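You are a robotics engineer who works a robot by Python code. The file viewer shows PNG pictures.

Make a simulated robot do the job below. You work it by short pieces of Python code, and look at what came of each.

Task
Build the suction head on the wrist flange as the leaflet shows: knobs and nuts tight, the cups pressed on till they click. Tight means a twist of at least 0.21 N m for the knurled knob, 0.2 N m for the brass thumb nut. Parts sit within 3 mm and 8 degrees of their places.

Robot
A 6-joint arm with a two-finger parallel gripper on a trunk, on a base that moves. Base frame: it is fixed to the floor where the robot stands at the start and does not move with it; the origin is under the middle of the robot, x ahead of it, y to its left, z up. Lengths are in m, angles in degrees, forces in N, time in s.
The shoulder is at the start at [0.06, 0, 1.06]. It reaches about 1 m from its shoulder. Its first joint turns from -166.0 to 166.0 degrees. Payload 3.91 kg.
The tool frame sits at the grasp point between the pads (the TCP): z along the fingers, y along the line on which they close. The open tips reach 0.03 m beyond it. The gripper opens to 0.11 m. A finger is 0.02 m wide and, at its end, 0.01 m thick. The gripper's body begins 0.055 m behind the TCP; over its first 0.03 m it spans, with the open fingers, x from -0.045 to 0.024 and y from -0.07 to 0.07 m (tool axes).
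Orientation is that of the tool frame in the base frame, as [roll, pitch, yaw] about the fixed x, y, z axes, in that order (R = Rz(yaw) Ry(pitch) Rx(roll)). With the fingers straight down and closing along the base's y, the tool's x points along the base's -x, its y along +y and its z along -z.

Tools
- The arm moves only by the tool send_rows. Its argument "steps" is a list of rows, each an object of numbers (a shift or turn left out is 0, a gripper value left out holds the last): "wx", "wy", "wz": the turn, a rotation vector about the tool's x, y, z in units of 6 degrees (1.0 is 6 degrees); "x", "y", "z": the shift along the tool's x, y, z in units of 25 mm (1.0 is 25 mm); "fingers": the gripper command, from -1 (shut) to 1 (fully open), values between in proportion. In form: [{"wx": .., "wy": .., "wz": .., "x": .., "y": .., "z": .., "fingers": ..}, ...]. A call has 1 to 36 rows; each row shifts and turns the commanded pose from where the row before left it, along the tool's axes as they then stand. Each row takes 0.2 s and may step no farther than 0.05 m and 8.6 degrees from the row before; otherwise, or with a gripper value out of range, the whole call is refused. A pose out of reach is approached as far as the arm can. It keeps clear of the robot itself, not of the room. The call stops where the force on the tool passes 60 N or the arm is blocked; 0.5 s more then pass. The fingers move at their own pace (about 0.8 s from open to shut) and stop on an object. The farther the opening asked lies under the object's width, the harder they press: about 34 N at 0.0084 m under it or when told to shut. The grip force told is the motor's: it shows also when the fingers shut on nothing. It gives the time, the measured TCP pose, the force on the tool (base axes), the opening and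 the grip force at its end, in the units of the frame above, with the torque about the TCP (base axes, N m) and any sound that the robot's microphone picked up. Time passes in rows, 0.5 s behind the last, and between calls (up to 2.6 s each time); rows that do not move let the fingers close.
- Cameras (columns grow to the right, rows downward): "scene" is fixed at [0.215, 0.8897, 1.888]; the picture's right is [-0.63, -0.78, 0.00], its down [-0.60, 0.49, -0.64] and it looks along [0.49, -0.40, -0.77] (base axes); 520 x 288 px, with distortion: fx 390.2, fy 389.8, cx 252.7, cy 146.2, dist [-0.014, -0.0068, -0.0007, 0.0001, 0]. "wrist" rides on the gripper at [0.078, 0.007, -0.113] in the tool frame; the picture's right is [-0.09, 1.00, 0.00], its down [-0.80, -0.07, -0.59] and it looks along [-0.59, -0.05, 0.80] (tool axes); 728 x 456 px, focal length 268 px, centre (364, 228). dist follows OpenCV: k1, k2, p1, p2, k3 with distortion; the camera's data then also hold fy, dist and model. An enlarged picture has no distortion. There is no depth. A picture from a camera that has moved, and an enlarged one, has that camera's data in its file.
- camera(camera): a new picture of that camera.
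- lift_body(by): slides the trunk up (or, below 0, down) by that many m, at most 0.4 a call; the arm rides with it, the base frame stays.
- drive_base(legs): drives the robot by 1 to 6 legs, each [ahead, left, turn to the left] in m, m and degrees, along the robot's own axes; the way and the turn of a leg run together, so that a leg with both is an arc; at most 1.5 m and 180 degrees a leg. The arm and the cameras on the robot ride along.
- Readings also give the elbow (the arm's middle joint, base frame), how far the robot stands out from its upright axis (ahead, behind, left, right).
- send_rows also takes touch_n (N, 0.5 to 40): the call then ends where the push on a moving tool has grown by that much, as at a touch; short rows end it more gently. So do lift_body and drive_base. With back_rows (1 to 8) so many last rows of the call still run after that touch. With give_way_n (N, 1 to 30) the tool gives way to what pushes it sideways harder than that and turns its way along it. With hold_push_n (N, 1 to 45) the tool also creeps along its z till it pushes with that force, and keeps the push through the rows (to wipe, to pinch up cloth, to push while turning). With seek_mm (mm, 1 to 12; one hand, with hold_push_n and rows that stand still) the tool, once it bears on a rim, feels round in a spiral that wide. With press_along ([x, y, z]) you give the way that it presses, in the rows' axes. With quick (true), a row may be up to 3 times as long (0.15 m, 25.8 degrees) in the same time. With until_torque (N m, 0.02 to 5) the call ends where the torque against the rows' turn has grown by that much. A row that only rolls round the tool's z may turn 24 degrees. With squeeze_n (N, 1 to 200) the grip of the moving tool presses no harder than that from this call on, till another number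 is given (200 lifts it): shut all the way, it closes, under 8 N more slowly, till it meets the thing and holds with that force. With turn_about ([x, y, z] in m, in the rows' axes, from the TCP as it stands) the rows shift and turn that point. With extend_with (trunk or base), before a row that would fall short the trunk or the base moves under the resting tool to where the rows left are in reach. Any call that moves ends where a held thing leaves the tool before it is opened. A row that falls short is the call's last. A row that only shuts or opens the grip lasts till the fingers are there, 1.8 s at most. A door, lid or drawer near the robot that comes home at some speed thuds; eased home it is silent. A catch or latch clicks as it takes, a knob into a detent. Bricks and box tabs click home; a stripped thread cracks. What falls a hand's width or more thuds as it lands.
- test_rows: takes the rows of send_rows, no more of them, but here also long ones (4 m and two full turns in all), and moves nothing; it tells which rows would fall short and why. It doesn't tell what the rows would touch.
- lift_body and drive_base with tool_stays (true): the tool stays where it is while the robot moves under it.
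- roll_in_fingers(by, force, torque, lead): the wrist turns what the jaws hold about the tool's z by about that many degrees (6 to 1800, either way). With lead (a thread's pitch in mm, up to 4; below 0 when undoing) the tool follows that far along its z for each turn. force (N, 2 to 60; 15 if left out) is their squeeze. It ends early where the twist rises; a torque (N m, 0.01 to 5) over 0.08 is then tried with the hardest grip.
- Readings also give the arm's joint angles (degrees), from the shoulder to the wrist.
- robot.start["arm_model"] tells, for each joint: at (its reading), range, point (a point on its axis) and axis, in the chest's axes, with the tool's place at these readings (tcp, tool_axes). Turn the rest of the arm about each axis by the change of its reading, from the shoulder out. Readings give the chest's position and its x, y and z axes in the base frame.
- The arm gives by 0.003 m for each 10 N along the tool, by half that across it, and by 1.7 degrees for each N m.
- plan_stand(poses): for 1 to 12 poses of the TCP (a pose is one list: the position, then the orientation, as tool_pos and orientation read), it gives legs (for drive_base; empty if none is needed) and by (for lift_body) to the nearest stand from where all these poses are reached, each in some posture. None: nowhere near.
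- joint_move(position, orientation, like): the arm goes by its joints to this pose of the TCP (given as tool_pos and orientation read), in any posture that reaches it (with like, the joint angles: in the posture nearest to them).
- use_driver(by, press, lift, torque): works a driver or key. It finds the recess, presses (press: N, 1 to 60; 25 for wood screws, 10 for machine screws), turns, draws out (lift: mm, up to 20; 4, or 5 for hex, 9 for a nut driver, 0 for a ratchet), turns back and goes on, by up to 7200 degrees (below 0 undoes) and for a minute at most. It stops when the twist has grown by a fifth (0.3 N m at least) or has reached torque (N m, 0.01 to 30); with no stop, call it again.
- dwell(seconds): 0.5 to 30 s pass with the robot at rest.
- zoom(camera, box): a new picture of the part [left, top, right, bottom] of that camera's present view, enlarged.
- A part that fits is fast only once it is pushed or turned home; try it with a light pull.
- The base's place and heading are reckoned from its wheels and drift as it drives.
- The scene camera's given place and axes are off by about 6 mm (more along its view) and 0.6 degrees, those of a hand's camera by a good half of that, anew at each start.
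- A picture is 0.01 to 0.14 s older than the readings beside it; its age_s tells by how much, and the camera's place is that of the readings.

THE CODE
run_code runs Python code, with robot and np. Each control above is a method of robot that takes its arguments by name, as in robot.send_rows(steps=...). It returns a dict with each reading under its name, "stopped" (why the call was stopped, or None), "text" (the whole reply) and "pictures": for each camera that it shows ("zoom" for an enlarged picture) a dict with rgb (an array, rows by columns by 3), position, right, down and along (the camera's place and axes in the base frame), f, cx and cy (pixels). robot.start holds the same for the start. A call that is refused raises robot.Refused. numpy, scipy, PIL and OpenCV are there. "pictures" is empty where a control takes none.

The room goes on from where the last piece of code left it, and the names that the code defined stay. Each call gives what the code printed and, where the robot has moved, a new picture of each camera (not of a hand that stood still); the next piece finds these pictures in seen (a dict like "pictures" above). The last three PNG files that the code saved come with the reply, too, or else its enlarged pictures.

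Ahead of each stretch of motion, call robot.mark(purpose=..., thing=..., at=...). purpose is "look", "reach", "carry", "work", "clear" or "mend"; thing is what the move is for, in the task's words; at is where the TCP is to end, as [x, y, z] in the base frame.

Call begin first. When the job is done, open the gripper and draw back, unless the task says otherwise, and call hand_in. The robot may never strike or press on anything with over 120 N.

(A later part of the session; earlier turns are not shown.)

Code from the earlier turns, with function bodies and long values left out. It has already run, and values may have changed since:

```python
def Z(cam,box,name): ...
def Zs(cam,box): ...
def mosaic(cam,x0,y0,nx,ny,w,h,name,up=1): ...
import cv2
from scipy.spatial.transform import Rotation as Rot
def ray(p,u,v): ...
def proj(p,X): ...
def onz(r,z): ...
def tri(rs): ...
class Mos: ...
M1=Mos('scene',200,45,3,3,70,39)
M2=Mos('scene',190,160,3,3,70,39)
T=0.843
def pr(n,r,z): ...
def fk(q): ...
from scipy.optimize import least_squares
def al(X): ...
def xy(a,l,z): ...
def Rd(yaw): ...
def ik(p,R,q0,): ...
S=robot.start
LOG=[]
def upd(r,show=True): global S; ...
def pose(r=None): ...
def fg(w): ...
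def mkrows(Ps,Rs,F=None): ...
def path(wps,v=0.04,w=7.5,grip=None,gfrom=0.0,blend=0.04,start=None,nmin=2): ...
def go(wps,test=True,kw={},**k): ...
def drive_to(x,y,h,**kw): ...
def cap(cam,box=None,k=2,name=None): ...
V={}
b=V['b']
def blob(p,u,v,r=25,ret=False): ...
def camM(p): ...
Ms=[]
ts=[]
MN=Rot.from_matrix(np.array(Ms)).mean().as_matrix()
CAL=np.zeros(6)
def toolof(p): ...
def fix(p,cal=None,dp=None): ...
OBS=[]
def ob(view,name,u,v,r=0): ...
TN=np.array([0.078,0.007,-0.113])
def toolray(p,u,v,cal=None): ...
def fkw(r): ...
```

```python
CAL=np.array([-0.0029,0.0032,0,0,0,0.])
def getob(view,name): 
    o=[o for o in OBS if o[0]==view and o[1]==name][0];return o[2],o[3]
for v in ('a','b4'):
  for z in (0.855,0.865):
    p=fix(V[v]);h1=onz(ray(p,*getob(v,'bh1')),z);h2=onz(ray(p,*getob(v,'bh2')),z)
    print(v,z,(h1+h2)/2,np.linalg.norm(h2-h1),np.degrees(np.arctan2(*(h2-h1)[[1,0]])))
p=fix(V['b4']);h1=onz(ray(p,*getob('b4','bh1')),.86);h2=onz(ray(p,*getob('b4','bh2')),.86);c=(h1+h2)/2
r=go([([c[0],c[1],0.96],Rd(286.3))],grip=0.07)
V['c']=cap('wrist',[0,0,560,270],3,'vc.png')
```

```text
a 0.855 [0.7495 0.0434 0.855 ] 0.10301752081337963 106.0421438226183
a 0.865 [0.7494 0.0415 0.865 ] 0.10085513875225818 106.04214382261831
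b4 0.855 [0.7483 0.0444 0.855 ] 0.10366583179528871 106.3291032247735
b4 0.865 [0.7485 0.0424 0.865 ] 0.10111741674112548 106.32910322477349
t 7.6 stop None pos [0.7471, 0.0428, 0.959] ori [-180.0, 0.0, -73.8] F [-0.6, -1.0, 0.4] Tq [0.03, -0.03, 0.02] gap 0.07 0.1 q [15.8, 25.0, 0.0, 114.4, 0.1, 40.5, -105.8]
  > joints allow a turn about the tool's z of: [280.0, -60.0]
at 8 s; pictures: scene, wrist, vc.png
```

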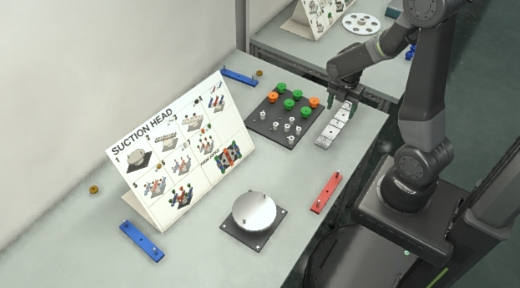

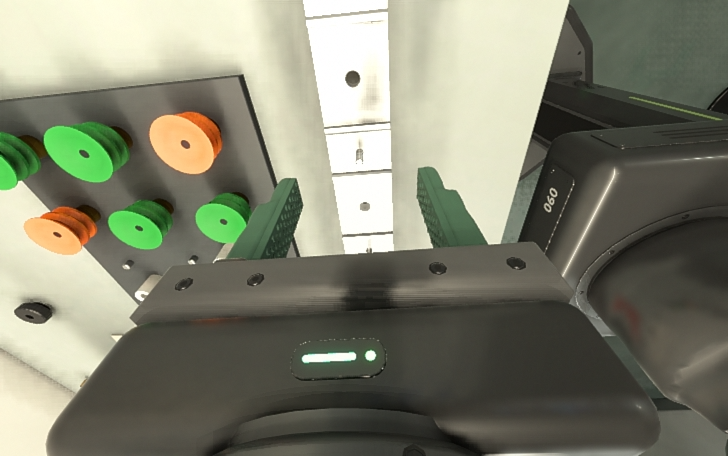

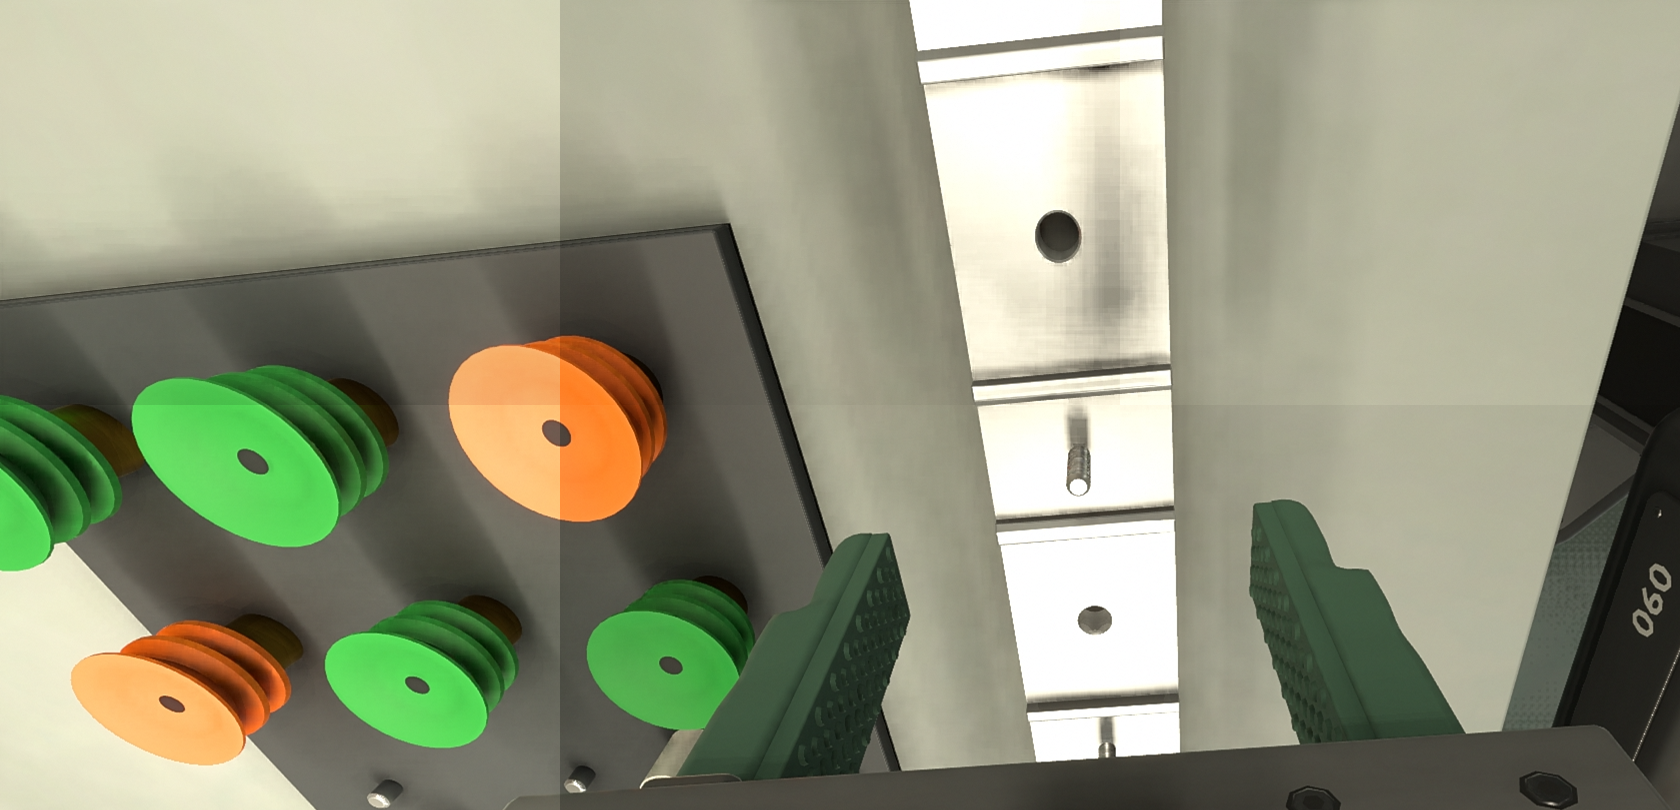

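```python
for n,u in [('cO1',(556,433)),('cG1',(670,665)),('cG2',(253,461)),('cG3',(417,684)),('cO2',(171,704))]: ob('c',n,*u,24)
ob('c','bh1',1058,236);ob('c','bh2',1095,620);ob('c','bp2',1078,487);ob('c','t1',728,224)
FING=[('bf',(349,170),(0.01,-0.04,0.03)),('bf',(394,336),(-0.01,-0.04,0.03)),('bf',(1179,103),(0.01,0.04,0.03)),('bf',(1169,284),(-0.01,0.04,0.03))]
def BA(obs,fing=True,sp=0.0006,sr=0.0015,verbose=True,cal0=None,fixcal=False,init={}):
    names=[n for n in dict.fromkeys(o[1] for o in obs) if sum(o[1]==n for o in obs)>1]
    obs=[o for o in obs if o[1] in names]
    key=lambda v:tuple(np.round(V[v]['position'],4))
    keys=list(dict.fromkeys(key(o[0]) for o in obs))
    X0=[onz(ray(V[o[0]],o[2],o[3]),0.88) for o in [[o for o in obs if o[1]==n][0] for n in names]]
    def un(x): return (CAL if fixcal else x[:6]),x[6:6+6*len(keys)].reshape(-1,6),x[6+6*len(keys):].reshape(-1,3)
    def f(x):
        cal,dp,X=un(x);res=[x[:3]/0.003,x[3:6]/0.006,(dp[:,:3]/sp).ravel(),(dp[:,3:]/sr).ravel()]
        cams={v:fix(V[v],cal,dp[keys.index(key(v))]) for v in set(o[0] for o in obs)}
        for v,n,u,w in obs:
            res.append((proj(cams[v],X[names.index(n)])-[u,w])/V[v]['f']/0.001)
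        if fing and not fixcal:
            for v,uv,P in FING:
                o,d=toolray(V[v],*uv,cal);res.append(np.cross(np.array(P)-o,d)/0.0004)
        return np.concatenate(res)
    s=least_squares(f,np.r_[CAL,np.zeros(6*len(keys)),np.ravel(X0)],loss='soft_l1',f_scale=2,x_scale=0.001)
    cal,dp,X=un(s.x)
    if verbose:
        print('cal',cal[:3],np.degrees(cal[3:]),'rms',np.sqrt(np.mean(s.fun**2)));print(np.c_[dp[:,:3]*1000,np.degrees(dp[:,3:])])
        cov=np.linalg.pinv(s.jac.T@s.jac);sd=np.sqrt(np.diag(cov));print('sd',sd[:3],np.degrees(sd[3:6]))
        for i,n in enumerate(names): print(n,X[i],al(X[i]),sd[6+6*len(keys)+3*i:][:3])
    return cal,dict(zip(names,X))
cal,PX=BA(OBS)
print(np.linalg.norm(PX['bh1']-PX['bh2']))
V['c6']=cap('wrist',[280,0,440,260],6,'vc6.png')
```

```text
cal [-0.0022  0.0023 -0.0005] [-0.2205 -0.0901 -0.2666] rms 0.3944962210298459
[[-0.4619  0.3155 -0.1053  0.013   0.0403  0.1565]
 [ 0.032   0.2051  0.125   0.0393  0.0084 -0.1417]
 [ 0.4232 -0.5598 -0.0194 -0.0123 -0.0125 -0.002 ]]
sd [0.0006 0.0006 0.0007] [0.1294 0.1366 0.2434]
cO1 [0.861  0.0486 0.9012] [ 0.838  -0.2038  0.9012] [0.0008 0.0009 0.0017]
cG1 [0.8431 0.1074 0.9015] [ 0.8379 -0.1424  0.9015] [0.0008 0.0011 0.0017]
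cG2 [0.9277 0.0688 0.9012] [ 0.9077 -0.2039  0.9012] [0.001  0.0012 0.0017]
cG3 [0.9098 0.1276 0.9014] [ 0.9076 -0.1424  0.9014] [0.001  0.0013 0.0017]
cG4 [0.9933 0.0883 0.903 ] [ 0.9761 -0.2042  0.903 ] [0.0076 0.0043 0.012 ]
cO2 [0.9763 0.1477 0.9015] [ 0.9771 -0.1425  0.9015] [0.0013 0.0016 0.0019]
bh1 [ 0.7617 -0.0066  0.8755] [ 0.7269 -0.2278  0.8755] [0.0005 0.0009 0.0057]
bh2 [0.7337 0.0886 0.8738] [ 0.7278 -0.1285  0.8738] [0.0007 0.001  0.002 ]
bp1 [ 0.776  -0.0542  0.8874] [ 0.7267 -0.2774  0.8874] [0.0009 0.0007 0.0097]
bp2 [0.7478 0.0406 0.8952] [ 0.7273 -0.1786  0.8952] [0.0005 0.0009 0.0022]
bp3 [0.7196 0.1367 0.891 ] [ 0.7282 -0.0784  0.891 ] [0.001  0.0038 0.0086]
s1 [0.7887 0.2322 0.8857] [ 0.8221 -0.0071  0.8857] [0.0014 0.0064 0.0097]
s2 [0.8042 0.1823 0.8873] [ 0.8224 -0.0594  0.8873] [0.0017 0.006  0.011 ]
t1 [0.837  0.0084 0.8604] [ 0.8033 -0.2353  0.8604] [0.0009 0.0009 0.0026]
t2 [0.7656 0.2467 0.867 ] [0.8042 0.0135 0.867 ] [0.0012 0.0068 0.0103]
t3 [1.0321 0.0674 0.8747] [ 1.0071 -0.2355  0.8747] [0.0091 0.0039 0.0133]
blc [1.0788 0.1361 0.8831] [ 1.0718 -0.1834  0.8831] [0.0095 0.0057 0.0118]
0.09928871949035603
at 8 s; pictures: vc6.png
```

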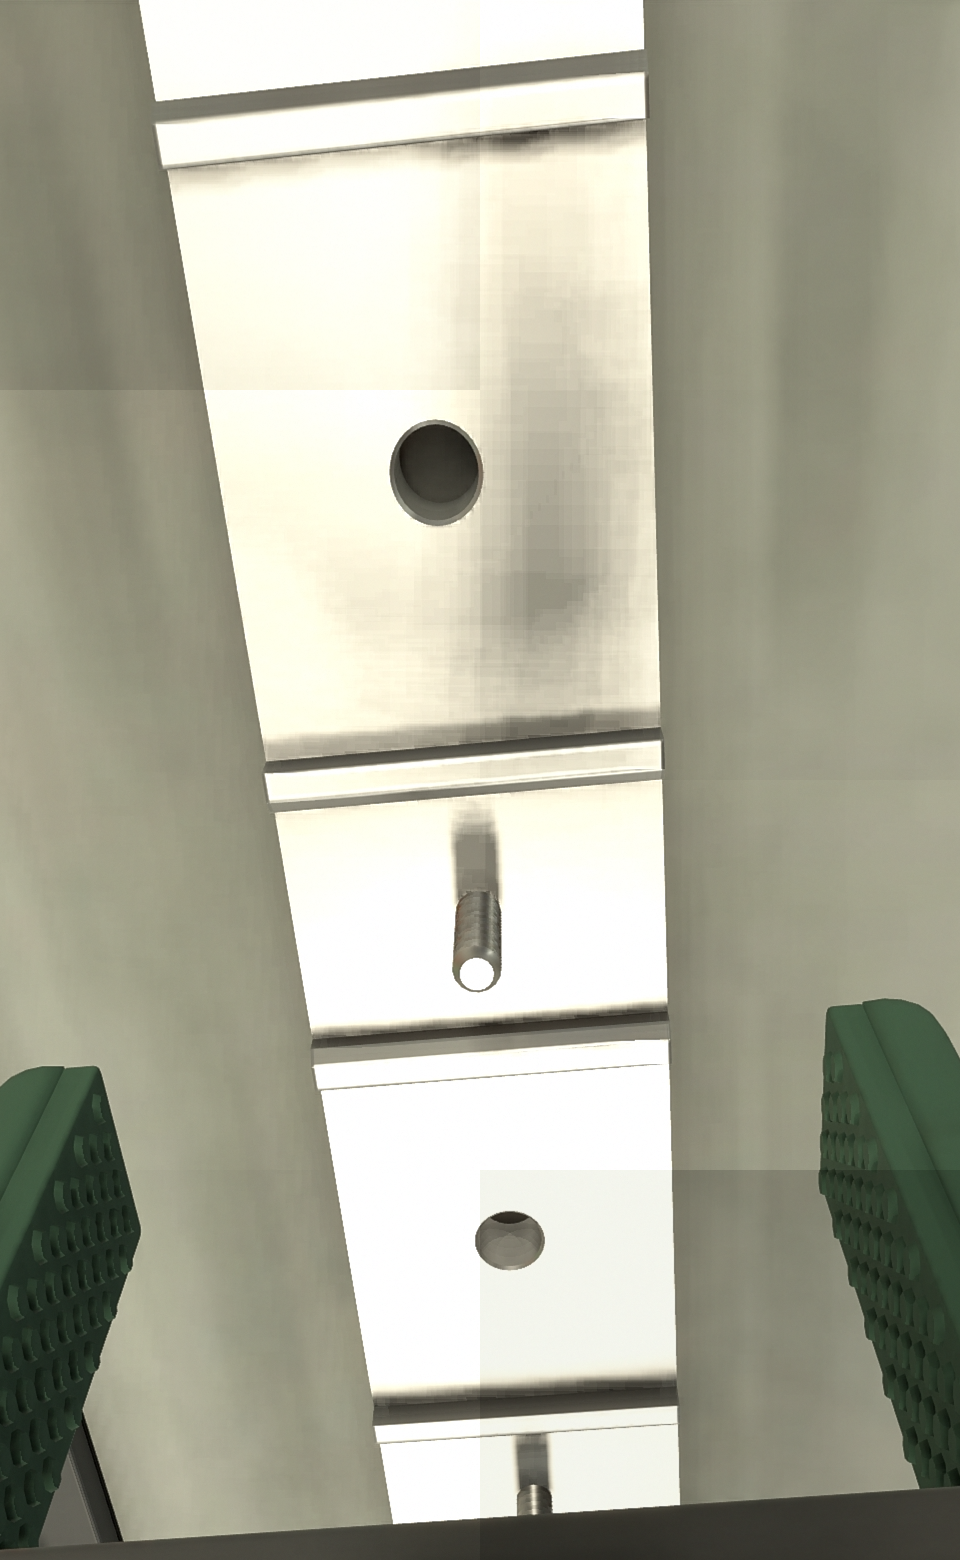

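```python
CAL=cal.copy();T=0.859
c=(PX['bh1']+PX['bh2'])/2
robot.mark(purpose='reach',thing='beam',at=[float(c[0]),float(c[1]),0.893])
rows=path([([c[0],c[1],0.8935],Rd(286.4))],v=0.02,grip=0.062)+[{'fingers':-1}]
r=upd(robot.send_rows(steps=rows))
V['d']=cap('wrist',[230,0,500,270],4,'vd.png')
```

```text
t 10.2 stop None pos [0.7486, 0.0423, 0.8943] ori [179.9, 0.2, -73.3] F [-1.2, 2.2, 1.4] Tq [0.03, -0.16, 0.14] gap 0.0479 34.6 q [15.8, 35.3, 0.0, 116.1, 0.2, 28.7, -106.4]
  > joints allow a turn about the tool's z of: [280.0, -60.0]
at 10 s; pictures: scene, wrist, vd.png
```

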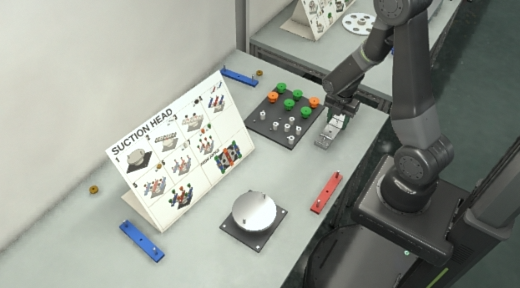

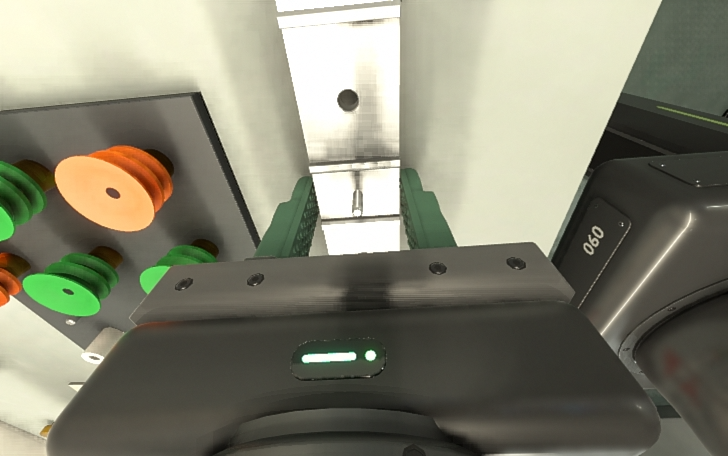

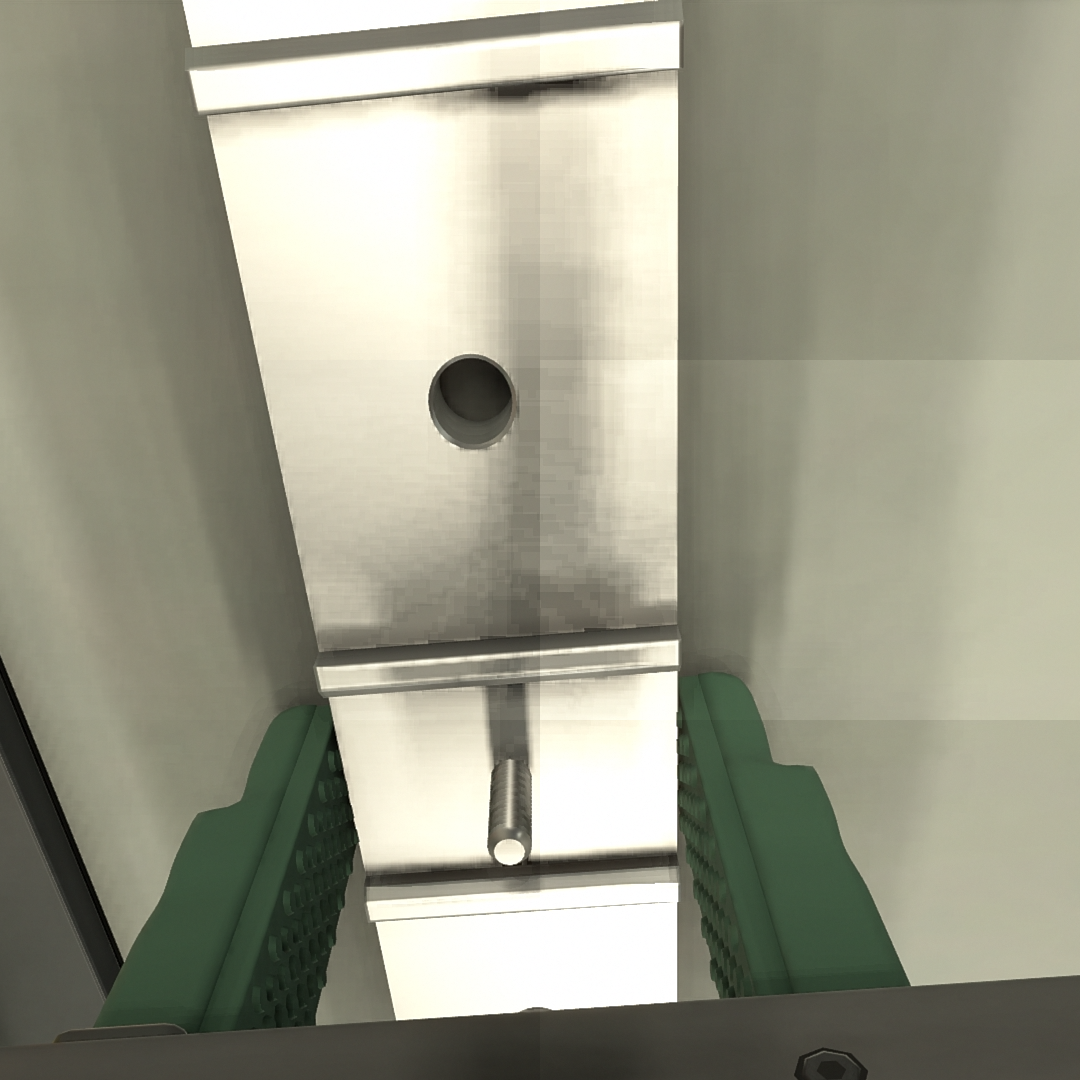

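```python
V['d2']=cap('wrist',[0,80,260,380],4)
for n in ('cO1','cG3'):
    u=proj(fix(V['d2']),PX[n]);ob('d2',n,*u,40);print(n,u,OBS[-1])
ob('d2','t1',*(np.array([198.3,92.5-80])*4))
OBS.pop()
cal,PX=BA(OBS);CAL=cal.copy()
d=V['d']
for z in (0.018,0.02,0.022):
    print(z,onz(toolray(d,473,402),z),onz(toolray(d,678,400),z),onz(toolray(d,266,400),z),onz(toolray(d,678,1000),z),onz(toolray(d,392,1000),z),onz(toolray(d,509,852),z-.021))
# scene observations
SC0=dict(robot.start['pictures']['scene']);SC0.pop('rgb')
def mdir(m,u,v,r=0):
    i=int(u//m.W);j=int(v//m.H);p=m.t[j][i];uu,vv=u-i*m.W,v-j*m.H
    if r: uu,vv=blob(p,uu,vv,r)
    return np.array([(uu-p['cx'])/p['f'],(vv-p['cy'])/p['f']])
SOB={'cO1':mdir(M1,847,415,11),'cG1':mdir(M1,787,489,11),'cG2':mdir(M1,725,361,11),'cG3':mdir(M1,662,432,11),'cO2':mdir(M1,541,376,11),'cG4':mdir(M1,606,308,11),
 'bh1':mdir(M1,1064,519,15),'bh2':mdir(M1,970,643,15),'s1':mdir(M1,679,688),'s2':mdir(M1,733,620),'t1':mdir(M1,929,455),'t2':mdir(M1,680,772),'bp2':mdir(M1,1024,555),'bp1':mdir(M1,1115,433),'bp3':mdir(M1,928,682),'blc':mdir(M1,408,298)}
def scenefit(names,PX):
    M0_=camM(SC0)
    def cam(x): return SC0['position']+x[:3],Rot.from_rotvec(x[3:]).as_matrix()@M0_
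    def f(x):
        o,M=cam(x);res=[x[:3]/0.015,x[3:]/0.012]
        for n in names:
            c=(PX[n]-o)@M;res.append((c[:2]/c[2]-SOB[n])/0.0005)
        return np.concatenate(res)
    s=least_squares(f,np.zeros(6));print(s.x,s.fun[6:]);return cam(s.x)
SO,SM=scenefit(['cO1','cG1','cG2','cG3','cO2','bh1','bh2','bp2','t1'],PX)
def sray(n2): 
    d=SM@np.r_[n2,1];return SO,d/np.linalg.norm(d)
print('table z from beam corner',[ (z,al(onz(sray(mdir(M1,848,739)),z)),al(onz(sray(mdir(M1,851,722)),0.873))) for z in (0.857,0.86)])
for z in (0.93,0.94,0.95):
    a=onz(sray(mdir(M2,400,436)),z);b=onz(sray(mdir(M2,551,247)),z);print(z,al(a),al(b),al((a+b)/2),np.linalg.norm(a-b))
print('plate',al((onz(sray(mdir(M2,217,503)),T)+onz(sray(mdir(M2,726,390)),T))/2))
```

```text
cO1 [443.1203 469.6439] ('d2', 'cO1', 436.5695114135742, 473.34838104248047)
cG3 [265.6215 862.8712] ('d2', 'cG3', 260.5206642150879, 877.5378723144531)
cal [-0.0023  0.0023 -0.0005] [-0.2163 -0.0687 -0.2561] rms 0.5027922037558844
[[-0.4256  0.3192 -0.2122  0.0054  0.0394  0.2037]
 [-0.074   0.1582  0.1086  0.0318  0.0199 -0.0963]
 [ 0.2516 -0.7613  0.619   0.012  -0.0496  0.0492]
 [ 0.2329  0.1795 -0.4845 -0.0199  0.0321 -0.1078]]
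sd [0.0006 0.0006 0.0007] [0.1219 0.1303 0.2399]
cO1 [0.8608 0.0482 0.9021] [ 0.8376 -0.2041  0.9021] [0.0007 0.0008 0.0013]
cG1 [0.8426 0.1067 0.9029] [ 0.8373 -0.1428  0.9029] [0.0007 0.001  0.0015]
cG2 [0.9269 0.0683 0.9026] [ 0.9067 -0.2041  0.9026] [0.0009 0.0011 0.0014]
cG3 [0.9084 0.1266 0.9037] [ 0.906  -0.1429  0.9037] [0.0009 0.0012 0.0013]
cG4 [0.9925 0.088  0.9038] [ 0.9752 -0.2043  0.9038] [0.0075 0.0042 0.0119]
cO2 [0.9751 0.1469 0.9031] [ 0.9757 -0.1429  0.9031] [0.0012 0.0015 0.0016]
bh1 [ 0.7616 -0.0068  0.8764] [ 0.7268 -0.2279  0.8764] [0.0005 0.0008 0.0056]
bh2 [0.7336 0.0881 0.875 ] [ 0.7275 -0.129   0.875 ] [0.0006 0.001  0.0019]
bp1 [ 0.7759 -0.0543  0.888 ] [ 0.7266 -0.2775  0.888 ] [0.0008 0.0007 0.0097]
bp2 [0.7477 0.0402 0.8962] [ 0.7271 -0.1789  0.8962] [0.0005 0.0008 0.0021]
bp3 [0.7194 0.1363 0.8914] [ 0.728  -0.0787  0.8914] [0.001  0.0038 0.0086]
s1 [0.7884 0.2318 0.8859] [ 0.8217 -0.0074  0.8859] [0.0013 0.0063 0.0096]
s2 [0.8039 0.1819 0.8877] [ 0.822  -0.0597  0.8877] [0.0016 0.006  0.011 ]
t1 [0.8365 0.0081 0.8621] [ 0.8028 -0.2354  0.8621] [0.0009 0.0008 0.0024]
t2 [0.7653 0.2463 0.8671] [0.8039 0.0132 0.8671] [0.0012 0.0068 0.0103]
t3 [1.0311 0.0672 0.8758] [ 1.0061 -0.2355  0.8758] [0.009  0.0038 0.0131]
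blc [1.0777 0.1356 0.8842] [ 1.0706 -0.1835  0.8842] [0.0093 0.0055 0.0115]
0.018 [0.0507 0.0006 0.018 ] [0.049  0.0237 0.018 ] [ 0.0529 -0.0226  0.018 ] [-0.0409  0.0233  0.018 ] [-0.0369 -0.023   0.018 ] [ 0.0037  0.0004 -0.003 ]
0.02 [0.0504 0.0005 0.02  ] [0.0486 0.0239 0.02  ] [ 0.0525 -0.0231  0.02  ] [-0.0427  0.0235  0.02  ] [-0.0386 -0.0235  0.02  ] [ 0.0024  0.0002 -0.001 ]
0.022 [0.05   0.0003 0.022 ] [0.0482 0.0241 0.022 ] [ 0.0522 -0.0236  0.022 ] [-0.0445  0.0237  0.022 ] [-0.0403 -0.024   0.022 ] [0.0011 0.0001 0.001 ]
[ 0.0115 -0.0312  0.0237  0.0097  0.0203  0.0001] [-0.6497  0.1791 -0.2504  0.7379 -0.1704 -0.8432  0.8925 -0.3988  0.2464 -0.8944  0.7522 -1.9921 -0.6622  1.1972  0.9926 -3.7021 -1.1351  5.7886]
table z from beam corner [(0.857, array([ 0.7527, -0.0606,  0.857 ]), array([ 0.752 , -0.0579,  0.873 ])), (0.86, array([ 0.7519, -0.0583,  0.86  ]), array([ 0.752 , -0.0579,  0.873 ]))]
0.93 [0.769  0.3403 0.93  ] [0.7678 0.2393 0.93  ] [0.7684 0.2898 0.93  ] 0.10097711823127231
0.94 [0.7659 0.3445 0.94  ] [0.7647 0.2446 0.94  ] [0.7653 0.2946 0.94  ] 0.09994855729505676
0.95 [0.7629 0.3488 0.95  ] [0.7616 0.2498 0.95  ] [0.7622 0.2993 0.95  ] 0.09891999635884131
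plate [0.7638 0.2972 0.859 ]
at 10 s; pictures: 195_zoom.png, 196_zoom.png, 197_zoom.png
```

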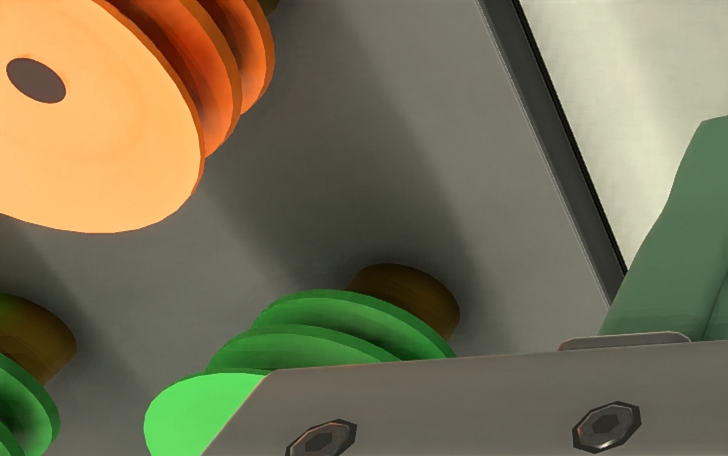

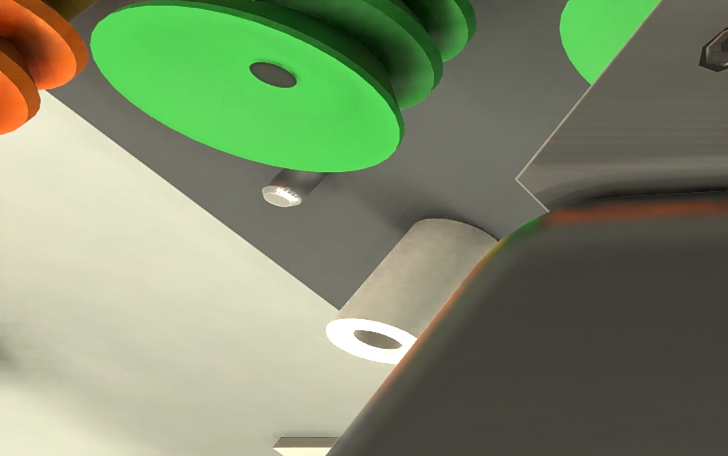

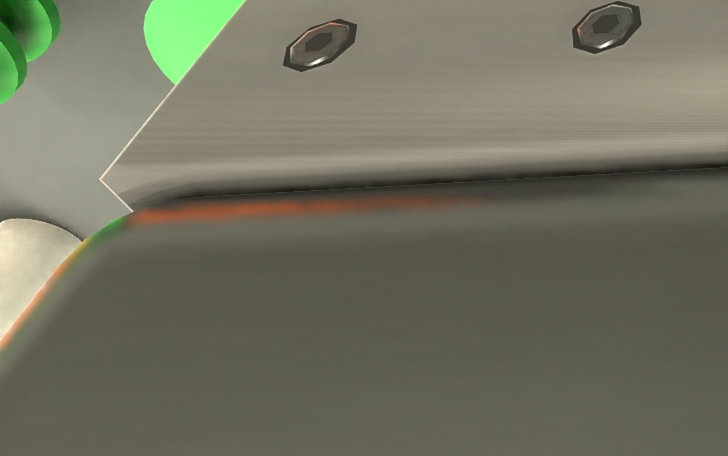

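```python
def vcam(p,R):
    M=R@Rot.from_rotvec(CAL[3:]).as_matrix()@MN
    return dict(position=p+R@(TN+CAL[:3]),right=M[:,0],down=M[:,1],along=M[:,2],f=268.,cx=364.,cy=228.)
st=np.array([xy(.766,.3445,.94),xy(.765,.2446,.94)])
for a_,l_,z_ in [(.70,.29,1.02),(.69,.30,1.02),(.70,.32,1.02),(.71,.33,1.0),(.82,.29,1.02),(.83,.29,1.02),(.82,.30,1.0)]:
    print(a_,l_,z_,proj(vcam(xy(a_,l_,z_),Rd(287)),st).ravel())
```

```text
0.7 0.29 1.02 [290.163  221.6597 254.6675  98.2069]
0.69 0.3 1.02 [275.8929 212.9866 234.3354  82.5983]
0.7 0.32 1.02 [281.1645 191.6495 238.3568  43.2435]
0.71 0.33 1.0 [284.2911 191.8549 235.806   19.1592]
0.82 0.29 1.02 [427.3048 212.0983 438.0476  81.4342]
0.83 0.29 1.02 [439.0253 211.2812 453.8549  79.9884]
0.82 0.3 1.0 [433.032  215.3927 447.6249  66.8021]
at 10 s; pictures: none, as the robot has not moved
```

```python
p0,_=pose()
robot.mark(purpose='carry',thing='beam',at=[float(v) for v in xy(.765,.295,.955)])
r=go([(p0+[0,0,0.10],None),(xy(.695,.322,1.02),Rd(287))],v=0.045,blend=0.06)
V['e']=cap('wrist',[130,0,500,270],4,'ve.png')
```

```text
t 12.1 stop stopped in row 8: the held thing left the tool; the commanded pose is now the measured one pos [0.7062, 0.1655, 0.9989] ori [-179.9, -0.5, -73.2] F [-0.2, -0.8, 1.2] Tq [0.03, 0.01, 0.01] gap 0.0 26.1 q [-8.5, 15.3, 0.0, 118.4, -0.8, 46.4, -81.3]
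  > joints allow a turn about the tool's z of: [250.0, -90.0]
  > stopped in row 8: the held thing left the tool; the commanded pose is now the measured one
STOPPED stopped in row 8: the held thing left the tool; the commanded pose is now the measured one
at 12 s; pictures: scene, wrist, ve.png
```

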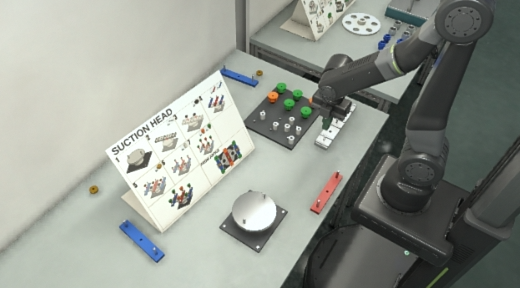

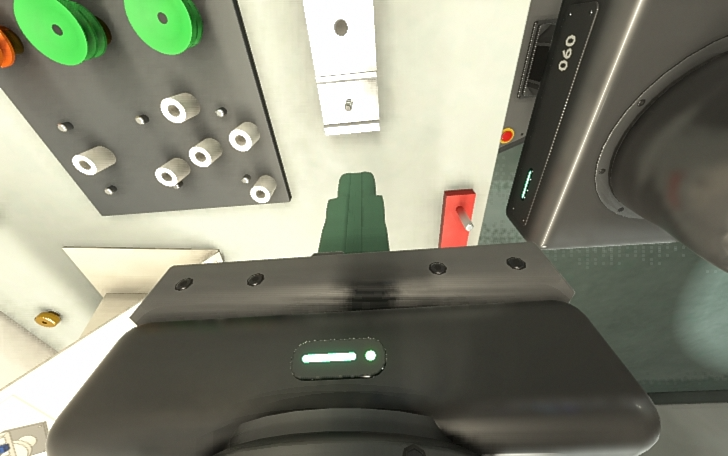

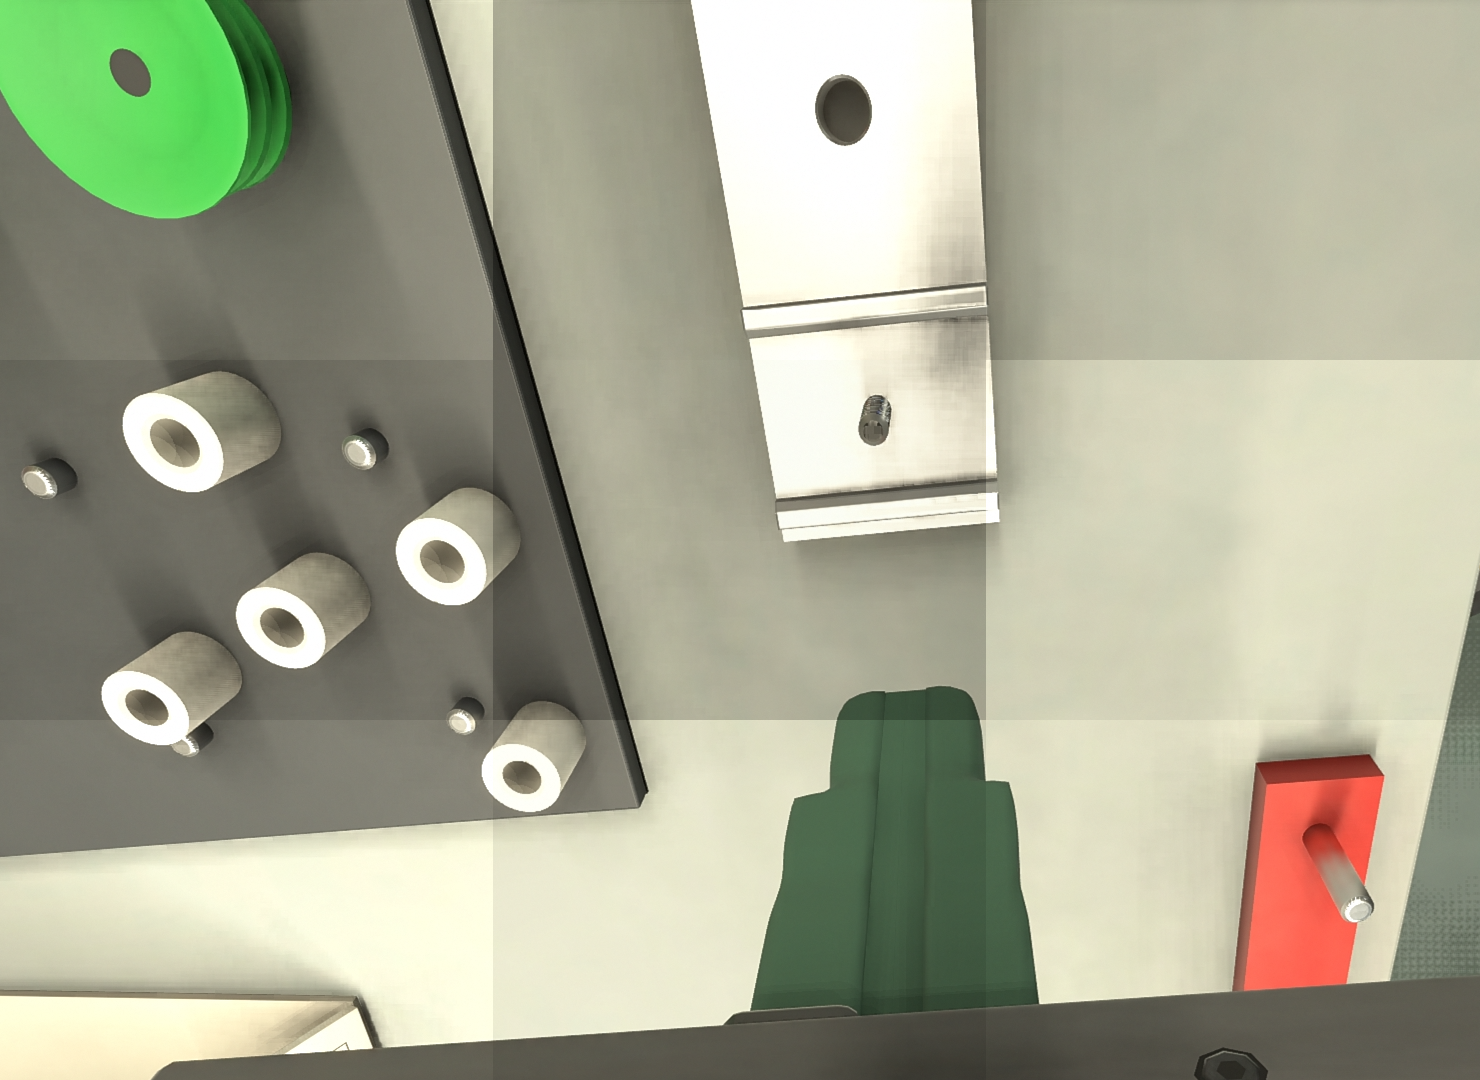

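```python
ob('e','cG1',130,72,40);ob('e','s1',521,776);ob('e','s2',442,561);ob('e','t2',641,806)
for n,ua,ue in [('s3',(795,557),(282,627)),('s4',(701,576),(174,442)),('s5',(813,643),(147,707)),('peg1',(869,483),(460,721)),('peg2',(717,497),(361,452)),('peg3',(691,657),(39,483))]:
    ob('a',n,*ua);ob('e',n,*ue)
ob('b4','peg1',1220,841);ob('b4','peg2',1186,708);ob('b4','peg3',1012,724)
ob('b4','redp',1731,943);ob('e','redp',1357,909);ob('b4','redc',1680,871);ob('e','redc',1267,783);ob('b4','redcb',1679,856);ob('e','redcb',1256,763)
ob('a','leafc',1031,619);ob('e','leafc',359,997)
cal,PX=BA(OBS);CAL=cal.copy()
e=fix(V['e'])
for z in (0.868,0.872,0.876):
    print(z,al(onz(ray(e,843,110),z)),al(onz(ray(e,873,428),z+.021)),al(onz(ray(e,784,541),z)),al(onz(ray(e,999,521),z)))
V['e2']=cap('scene',[290,85,380,160],10,'ve2.png')
```

```text
cal [-0.0019  0.0026 -0.0007] [-0.1634 -0.1643 -0.1738] rms 0.5400479798269917
[[-0.6499  0.7022 -0.0699  0.0084  0.047   0.146 ]
 [-0.0208  0.2083  0.358   0.0557  0.0044 -0.1187]
 [ 0.4546 -0.3511  0.1498  0.0146 -0.0482  0.0479]
 [ 0.0292  0.3086 -0.7572 -0.0252  0.0434 -0.108 ]
 [ 0.1388 -1.011   0.2221 -0.0105  0.0023  0.0276]]
sd [0.0005 0.0005 0.0007] [0.1078 0.1185 0.1968]
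cO1 [0.8615 0.0487 0.9012] [ 0.8384 -0.2039  0.9012] [0.0007 0.0008 0.0013]
cG1 [0.8433 0.1075 0.9019] [ 0.8381 -0.1422  0.9019] [0.0006 0.0008 0.0012]
cG2 [0.9278 0.0687 0.9019] [ 0.9077 -0.204   0.9019] [0.0009 0.001  0.0014]
cG3 [0.9092 0.1272 0.9032] [ 0.9069 -0.1426  0.9032] [0.0008 0.001  0.0013]
cG4 [0.9923 0.0876 0.9055] [ 0.9749 -0.2046  0.9055] [0.0074 0.0041 0.0117]
cO2 [0.9764 0.1475 0.9025] [ 0.9771 -0.1427  0.9025] [0.0011 0.0013 0.0015]
bh1 [ 0.7618 -0.0063  0.8742] [ 0.7271 -0.2275  0.8742] [0.0005 0.0008 0.0055]
bh2 [0.7339 0.0889 0.8742] [ 0.728  -0.1283  0.8742] [0.0005 0.0009 0.0018]
bp1 [ 0.7759 -0.0539  0.8887] [ 0.7267 -0.2772  0.8887] [0.0009 0.0007 0.0098]
bp2 [0.7479 0.0409 0.895 ] [ 0.7275 -0.1783  0.895 ] [0.0004 0.0008 0.002 ]
bp3 [0.72   0.1357 0.8943] [ 0.7284 -0.0794  0.8943] [0.0007 0.0034 0.0077]
s1 [0.7883 0.2268 0.8944] [ 0.8202 -0.0121  0.8944] [0.0009 0.0017 0.0024]
s2 [0.8039 0.1799 0.8925] [ 0.8214 -0.0616  0.8925] [0.0007 0.0011 0.0019]
t1 [0.8371 0.0085 0.8608] [ 0.8034 -0.2352  0.8608] [0.0008 0.0008 0.0023]
t2 [0.766  0.2468 0.8672] [0.8047 0.0134 0.8672] [0.0009 0.0024 0.0035]
t3 [1.0316 0.0671 0.8763] [ 1.0066 -0.2357  0.8763] [0.009  0.0037 0.013 ]
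blc [1.0773 0.1349 0.8861] [ 1.07   -0.1841  0.8861] [0.009  0.0052 0.011 ]
s3 [0.8377 0.2009 0.8933] [ 0.8599 -0.0513  0.8933] [0.001  0.0013 0.0021]
s4 [0.8527 0.1664 0.8932] [ 0.8643 -0.0886  0.8932] [0.0009 0.0011 0.0018]
s5 [0.8703 0.227  0.8927] [ 0.8987 -0.0358  0.8927] [0.0012 0.0015 0.002 ]
peg1 [0.8074 0.2244 0.8781] [ 0.8378 -0.02    0.8781] [0.0009 0.0016 0.0023]
peg2 [0.8252 0.1664 0.8763] [ 0.8379 -0.0806  0.8763] [0.0008 0.001  0.0018]
peg3 [0.8921 0.1865 0.8769] [ 0.9078 -0.0809  0.8769] [0.001  0.0012 0.0017]
redp [0.5861 0.2192 0.9   ] [0.6245 0.0393 0.9   ] [0.0025 0.0028 0.0042]
redc [0.611  0.2011 0.8778] [0.6431 0.0148 0.8778] [0.0021 0.0025 0.0046]
redcb [0.6061 0.2064 0.8561] [0.6399 0.0212 0.8561] [0.0023 0.0026 0.0051]
leafc [0.8495 0.3384 0.8604] [0.9112 0.0768 0.8604] [0.0015 0.0029 0.0031]
0.868 [ 0.7306 -0.1274  0.868 ] [ 0.7303 -0.0773  0.889 ] [ 0.7548 -0.0512  0.868 ] [ 0.7062 -0.0513  0.868 ]
0.872 [ 0.7303 -0.1273  0.872 ] [ 0.73   -0.0781  0.893 ] [ 0.7542 -0.0524  0.872 ] [ 0.7063 -0.0525  0.872 ]
0.876 [ 0.7301 -0.1272  0.876 ] [ 0.7298 -0.0789  0.897 ] [ 0.7535 -0.0536  0.876 ] [ 0.7064 -0.0536  0.876 ]
at 12 s; pictures: ve2.png
```

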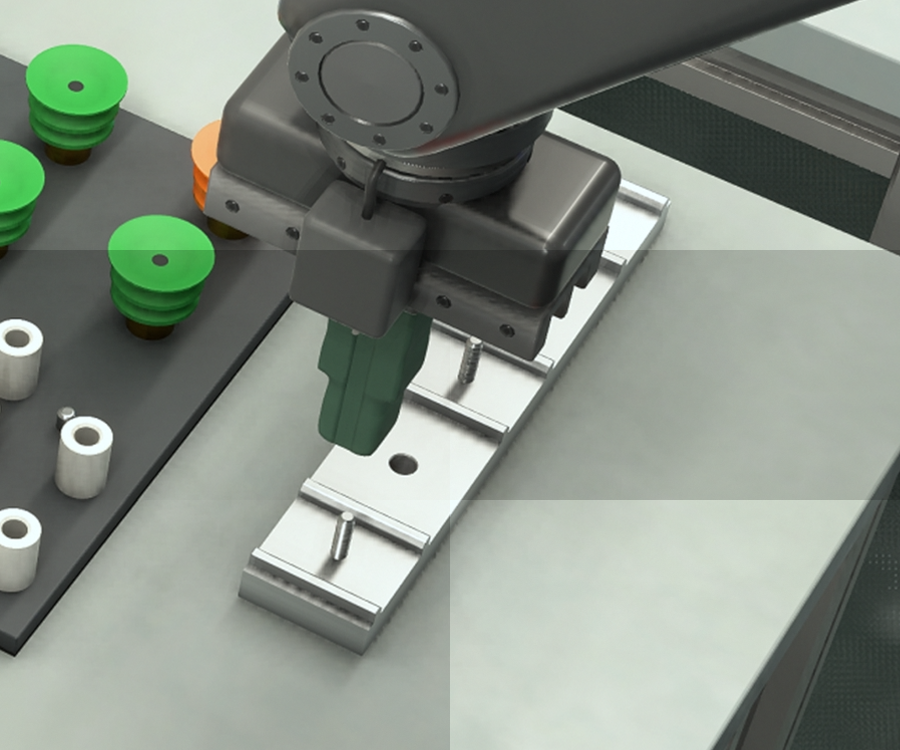

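```python
c=xy(.7293,-.1775,0)
robot.mark(purpose='mend',thing='beam',at=[float(c[0]),float(c[1]),0.889])
r=go([([c[0],c[1],0.975],Rd(286.8)),([c[0],c[1],0.898],None)],v=0.035,grip=0.062,blend=0.04)
r=upd(robot.send_rows(steps=[{'z':0.08}]*9,touch_n=3))
V['f']=cap('wrist',[230,0,500,270],4,'vf.png')
```

```text
t 14.3 stop None pos [0.7495, 0.0421, 0.8988] ori [179.9, 0.0, -73.3] F [-0.2, -0.3, 0.1] Tq [0.04, 0.04, -0.02] gap 0.0622 0.2 q [15.8, 34.6, 0.0, 116.0, 0.0, 29.5, -106.1]
  > joints allow a turn about the tool's z of: [280.0, -60.0]
t 16.0 stop stopped in row 6: the force on the tool changed by as much as was asked; the commanded pose now lies on the row's line, as far along as the tool got pos [0.7483, 0.042, 0.8895] ori [179.9, 0.0, -73.4] F [-0.7, -1.6, 2.2] Tq [0.0, -0.07, -0.03] gap 0.0621 0.1 q [15.8, 36.0, 0.0, 116.3, -0.1, 27.7, -106.0]
  > joints allow a turn about the tool's z of: [280.0, -60.0]
  > stopped in row 6: the force on the tool changed by as much as was asked; the commanded pose now lies on the row's line, as far along as the tool got
at 16 s; pictures: scene, wrist, vf.png
```

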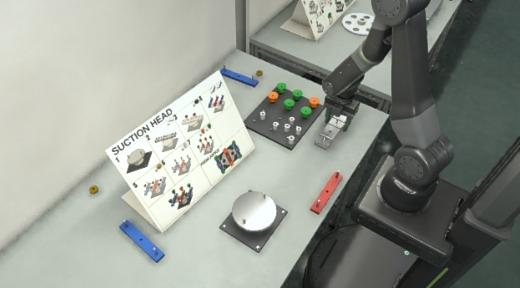

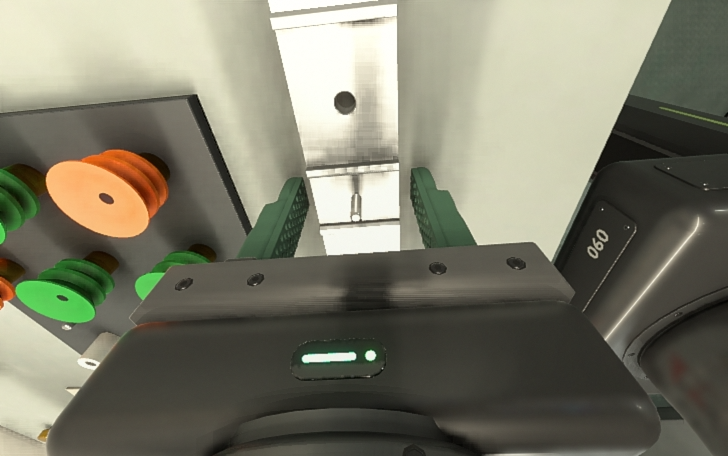

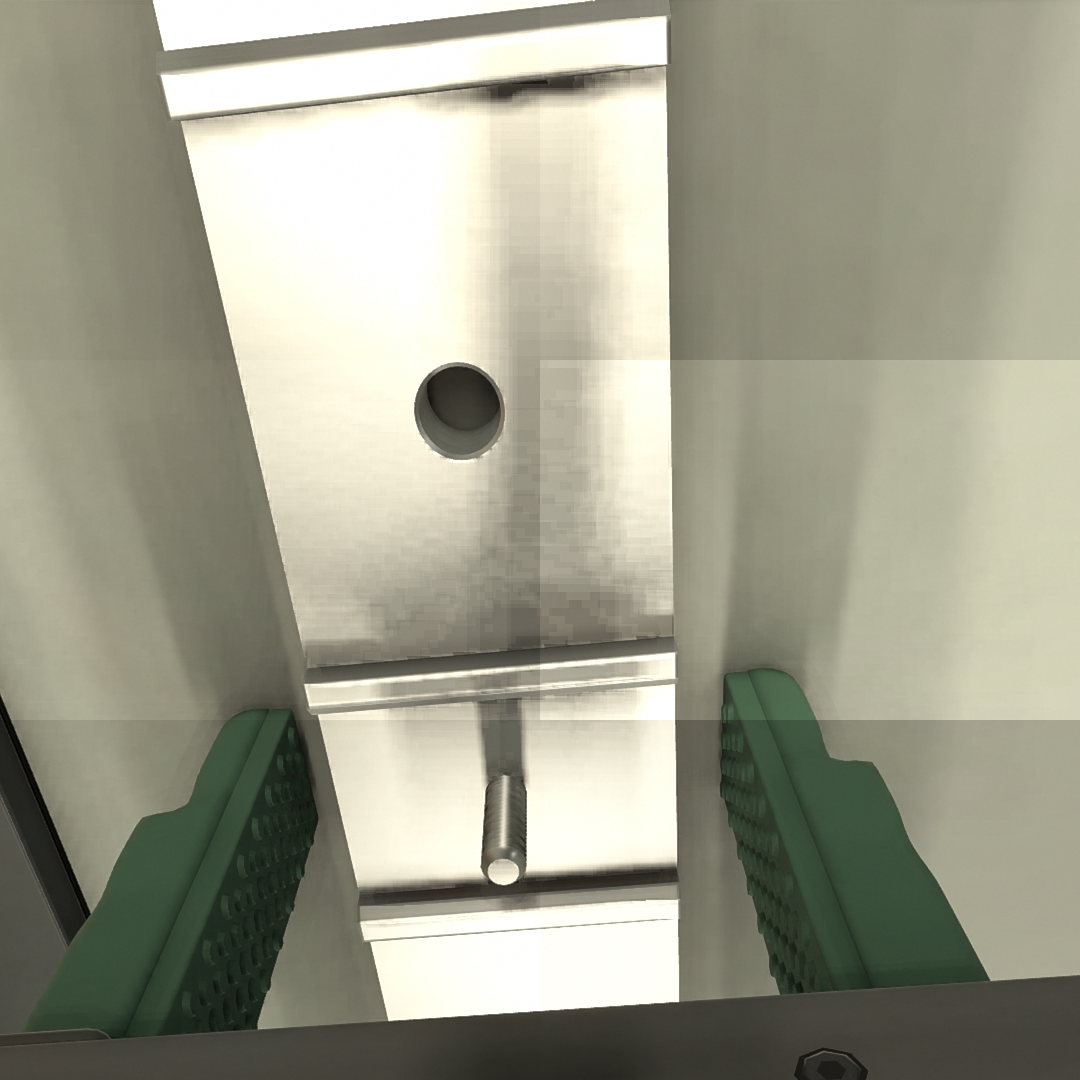

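```python
T=0.860
d=V['f']
print(onz(toolray(d,460,412),.0175),onz(toolray(d,670,400),.0175),onz(toolray(d,245,400),.0175))
rows=[{'z':-0.04,'y':-0.03},{'fingers':-1},{},{'z':-0.08},{'z':-0.15},{'z':-0.25},{'z':-0.25},{},{},{}]
r=upd(robot.send_rows(steps=rows))
V['g']=cap('wrist',[230,0,500,270],4,'vg.png')
```

```text
[ 0.0501 -0.0008  0.0175] [0.0493 0.0229 0.0175] [ 0.0534 -0.0247  0.0175]
t 19.0 stop None pos [0.7476, 0.041, 0.9087] ori [179.9, 0.1, -73.4] F [-1.0, 0.0, -4.8] Tq [-0.01, 0.0, 0.03] gap 0.0481 34.3 q [15.9, 32.8, 0.0, 116.0, 0.0, 31.3, -106.2]
  > mean force: [0.12, 0.15, -4.73]
  > joints allow a turn about the tool's z of: [280.0, -60.0]
at 19 s; pictures: scene, wrist, vg.png
```

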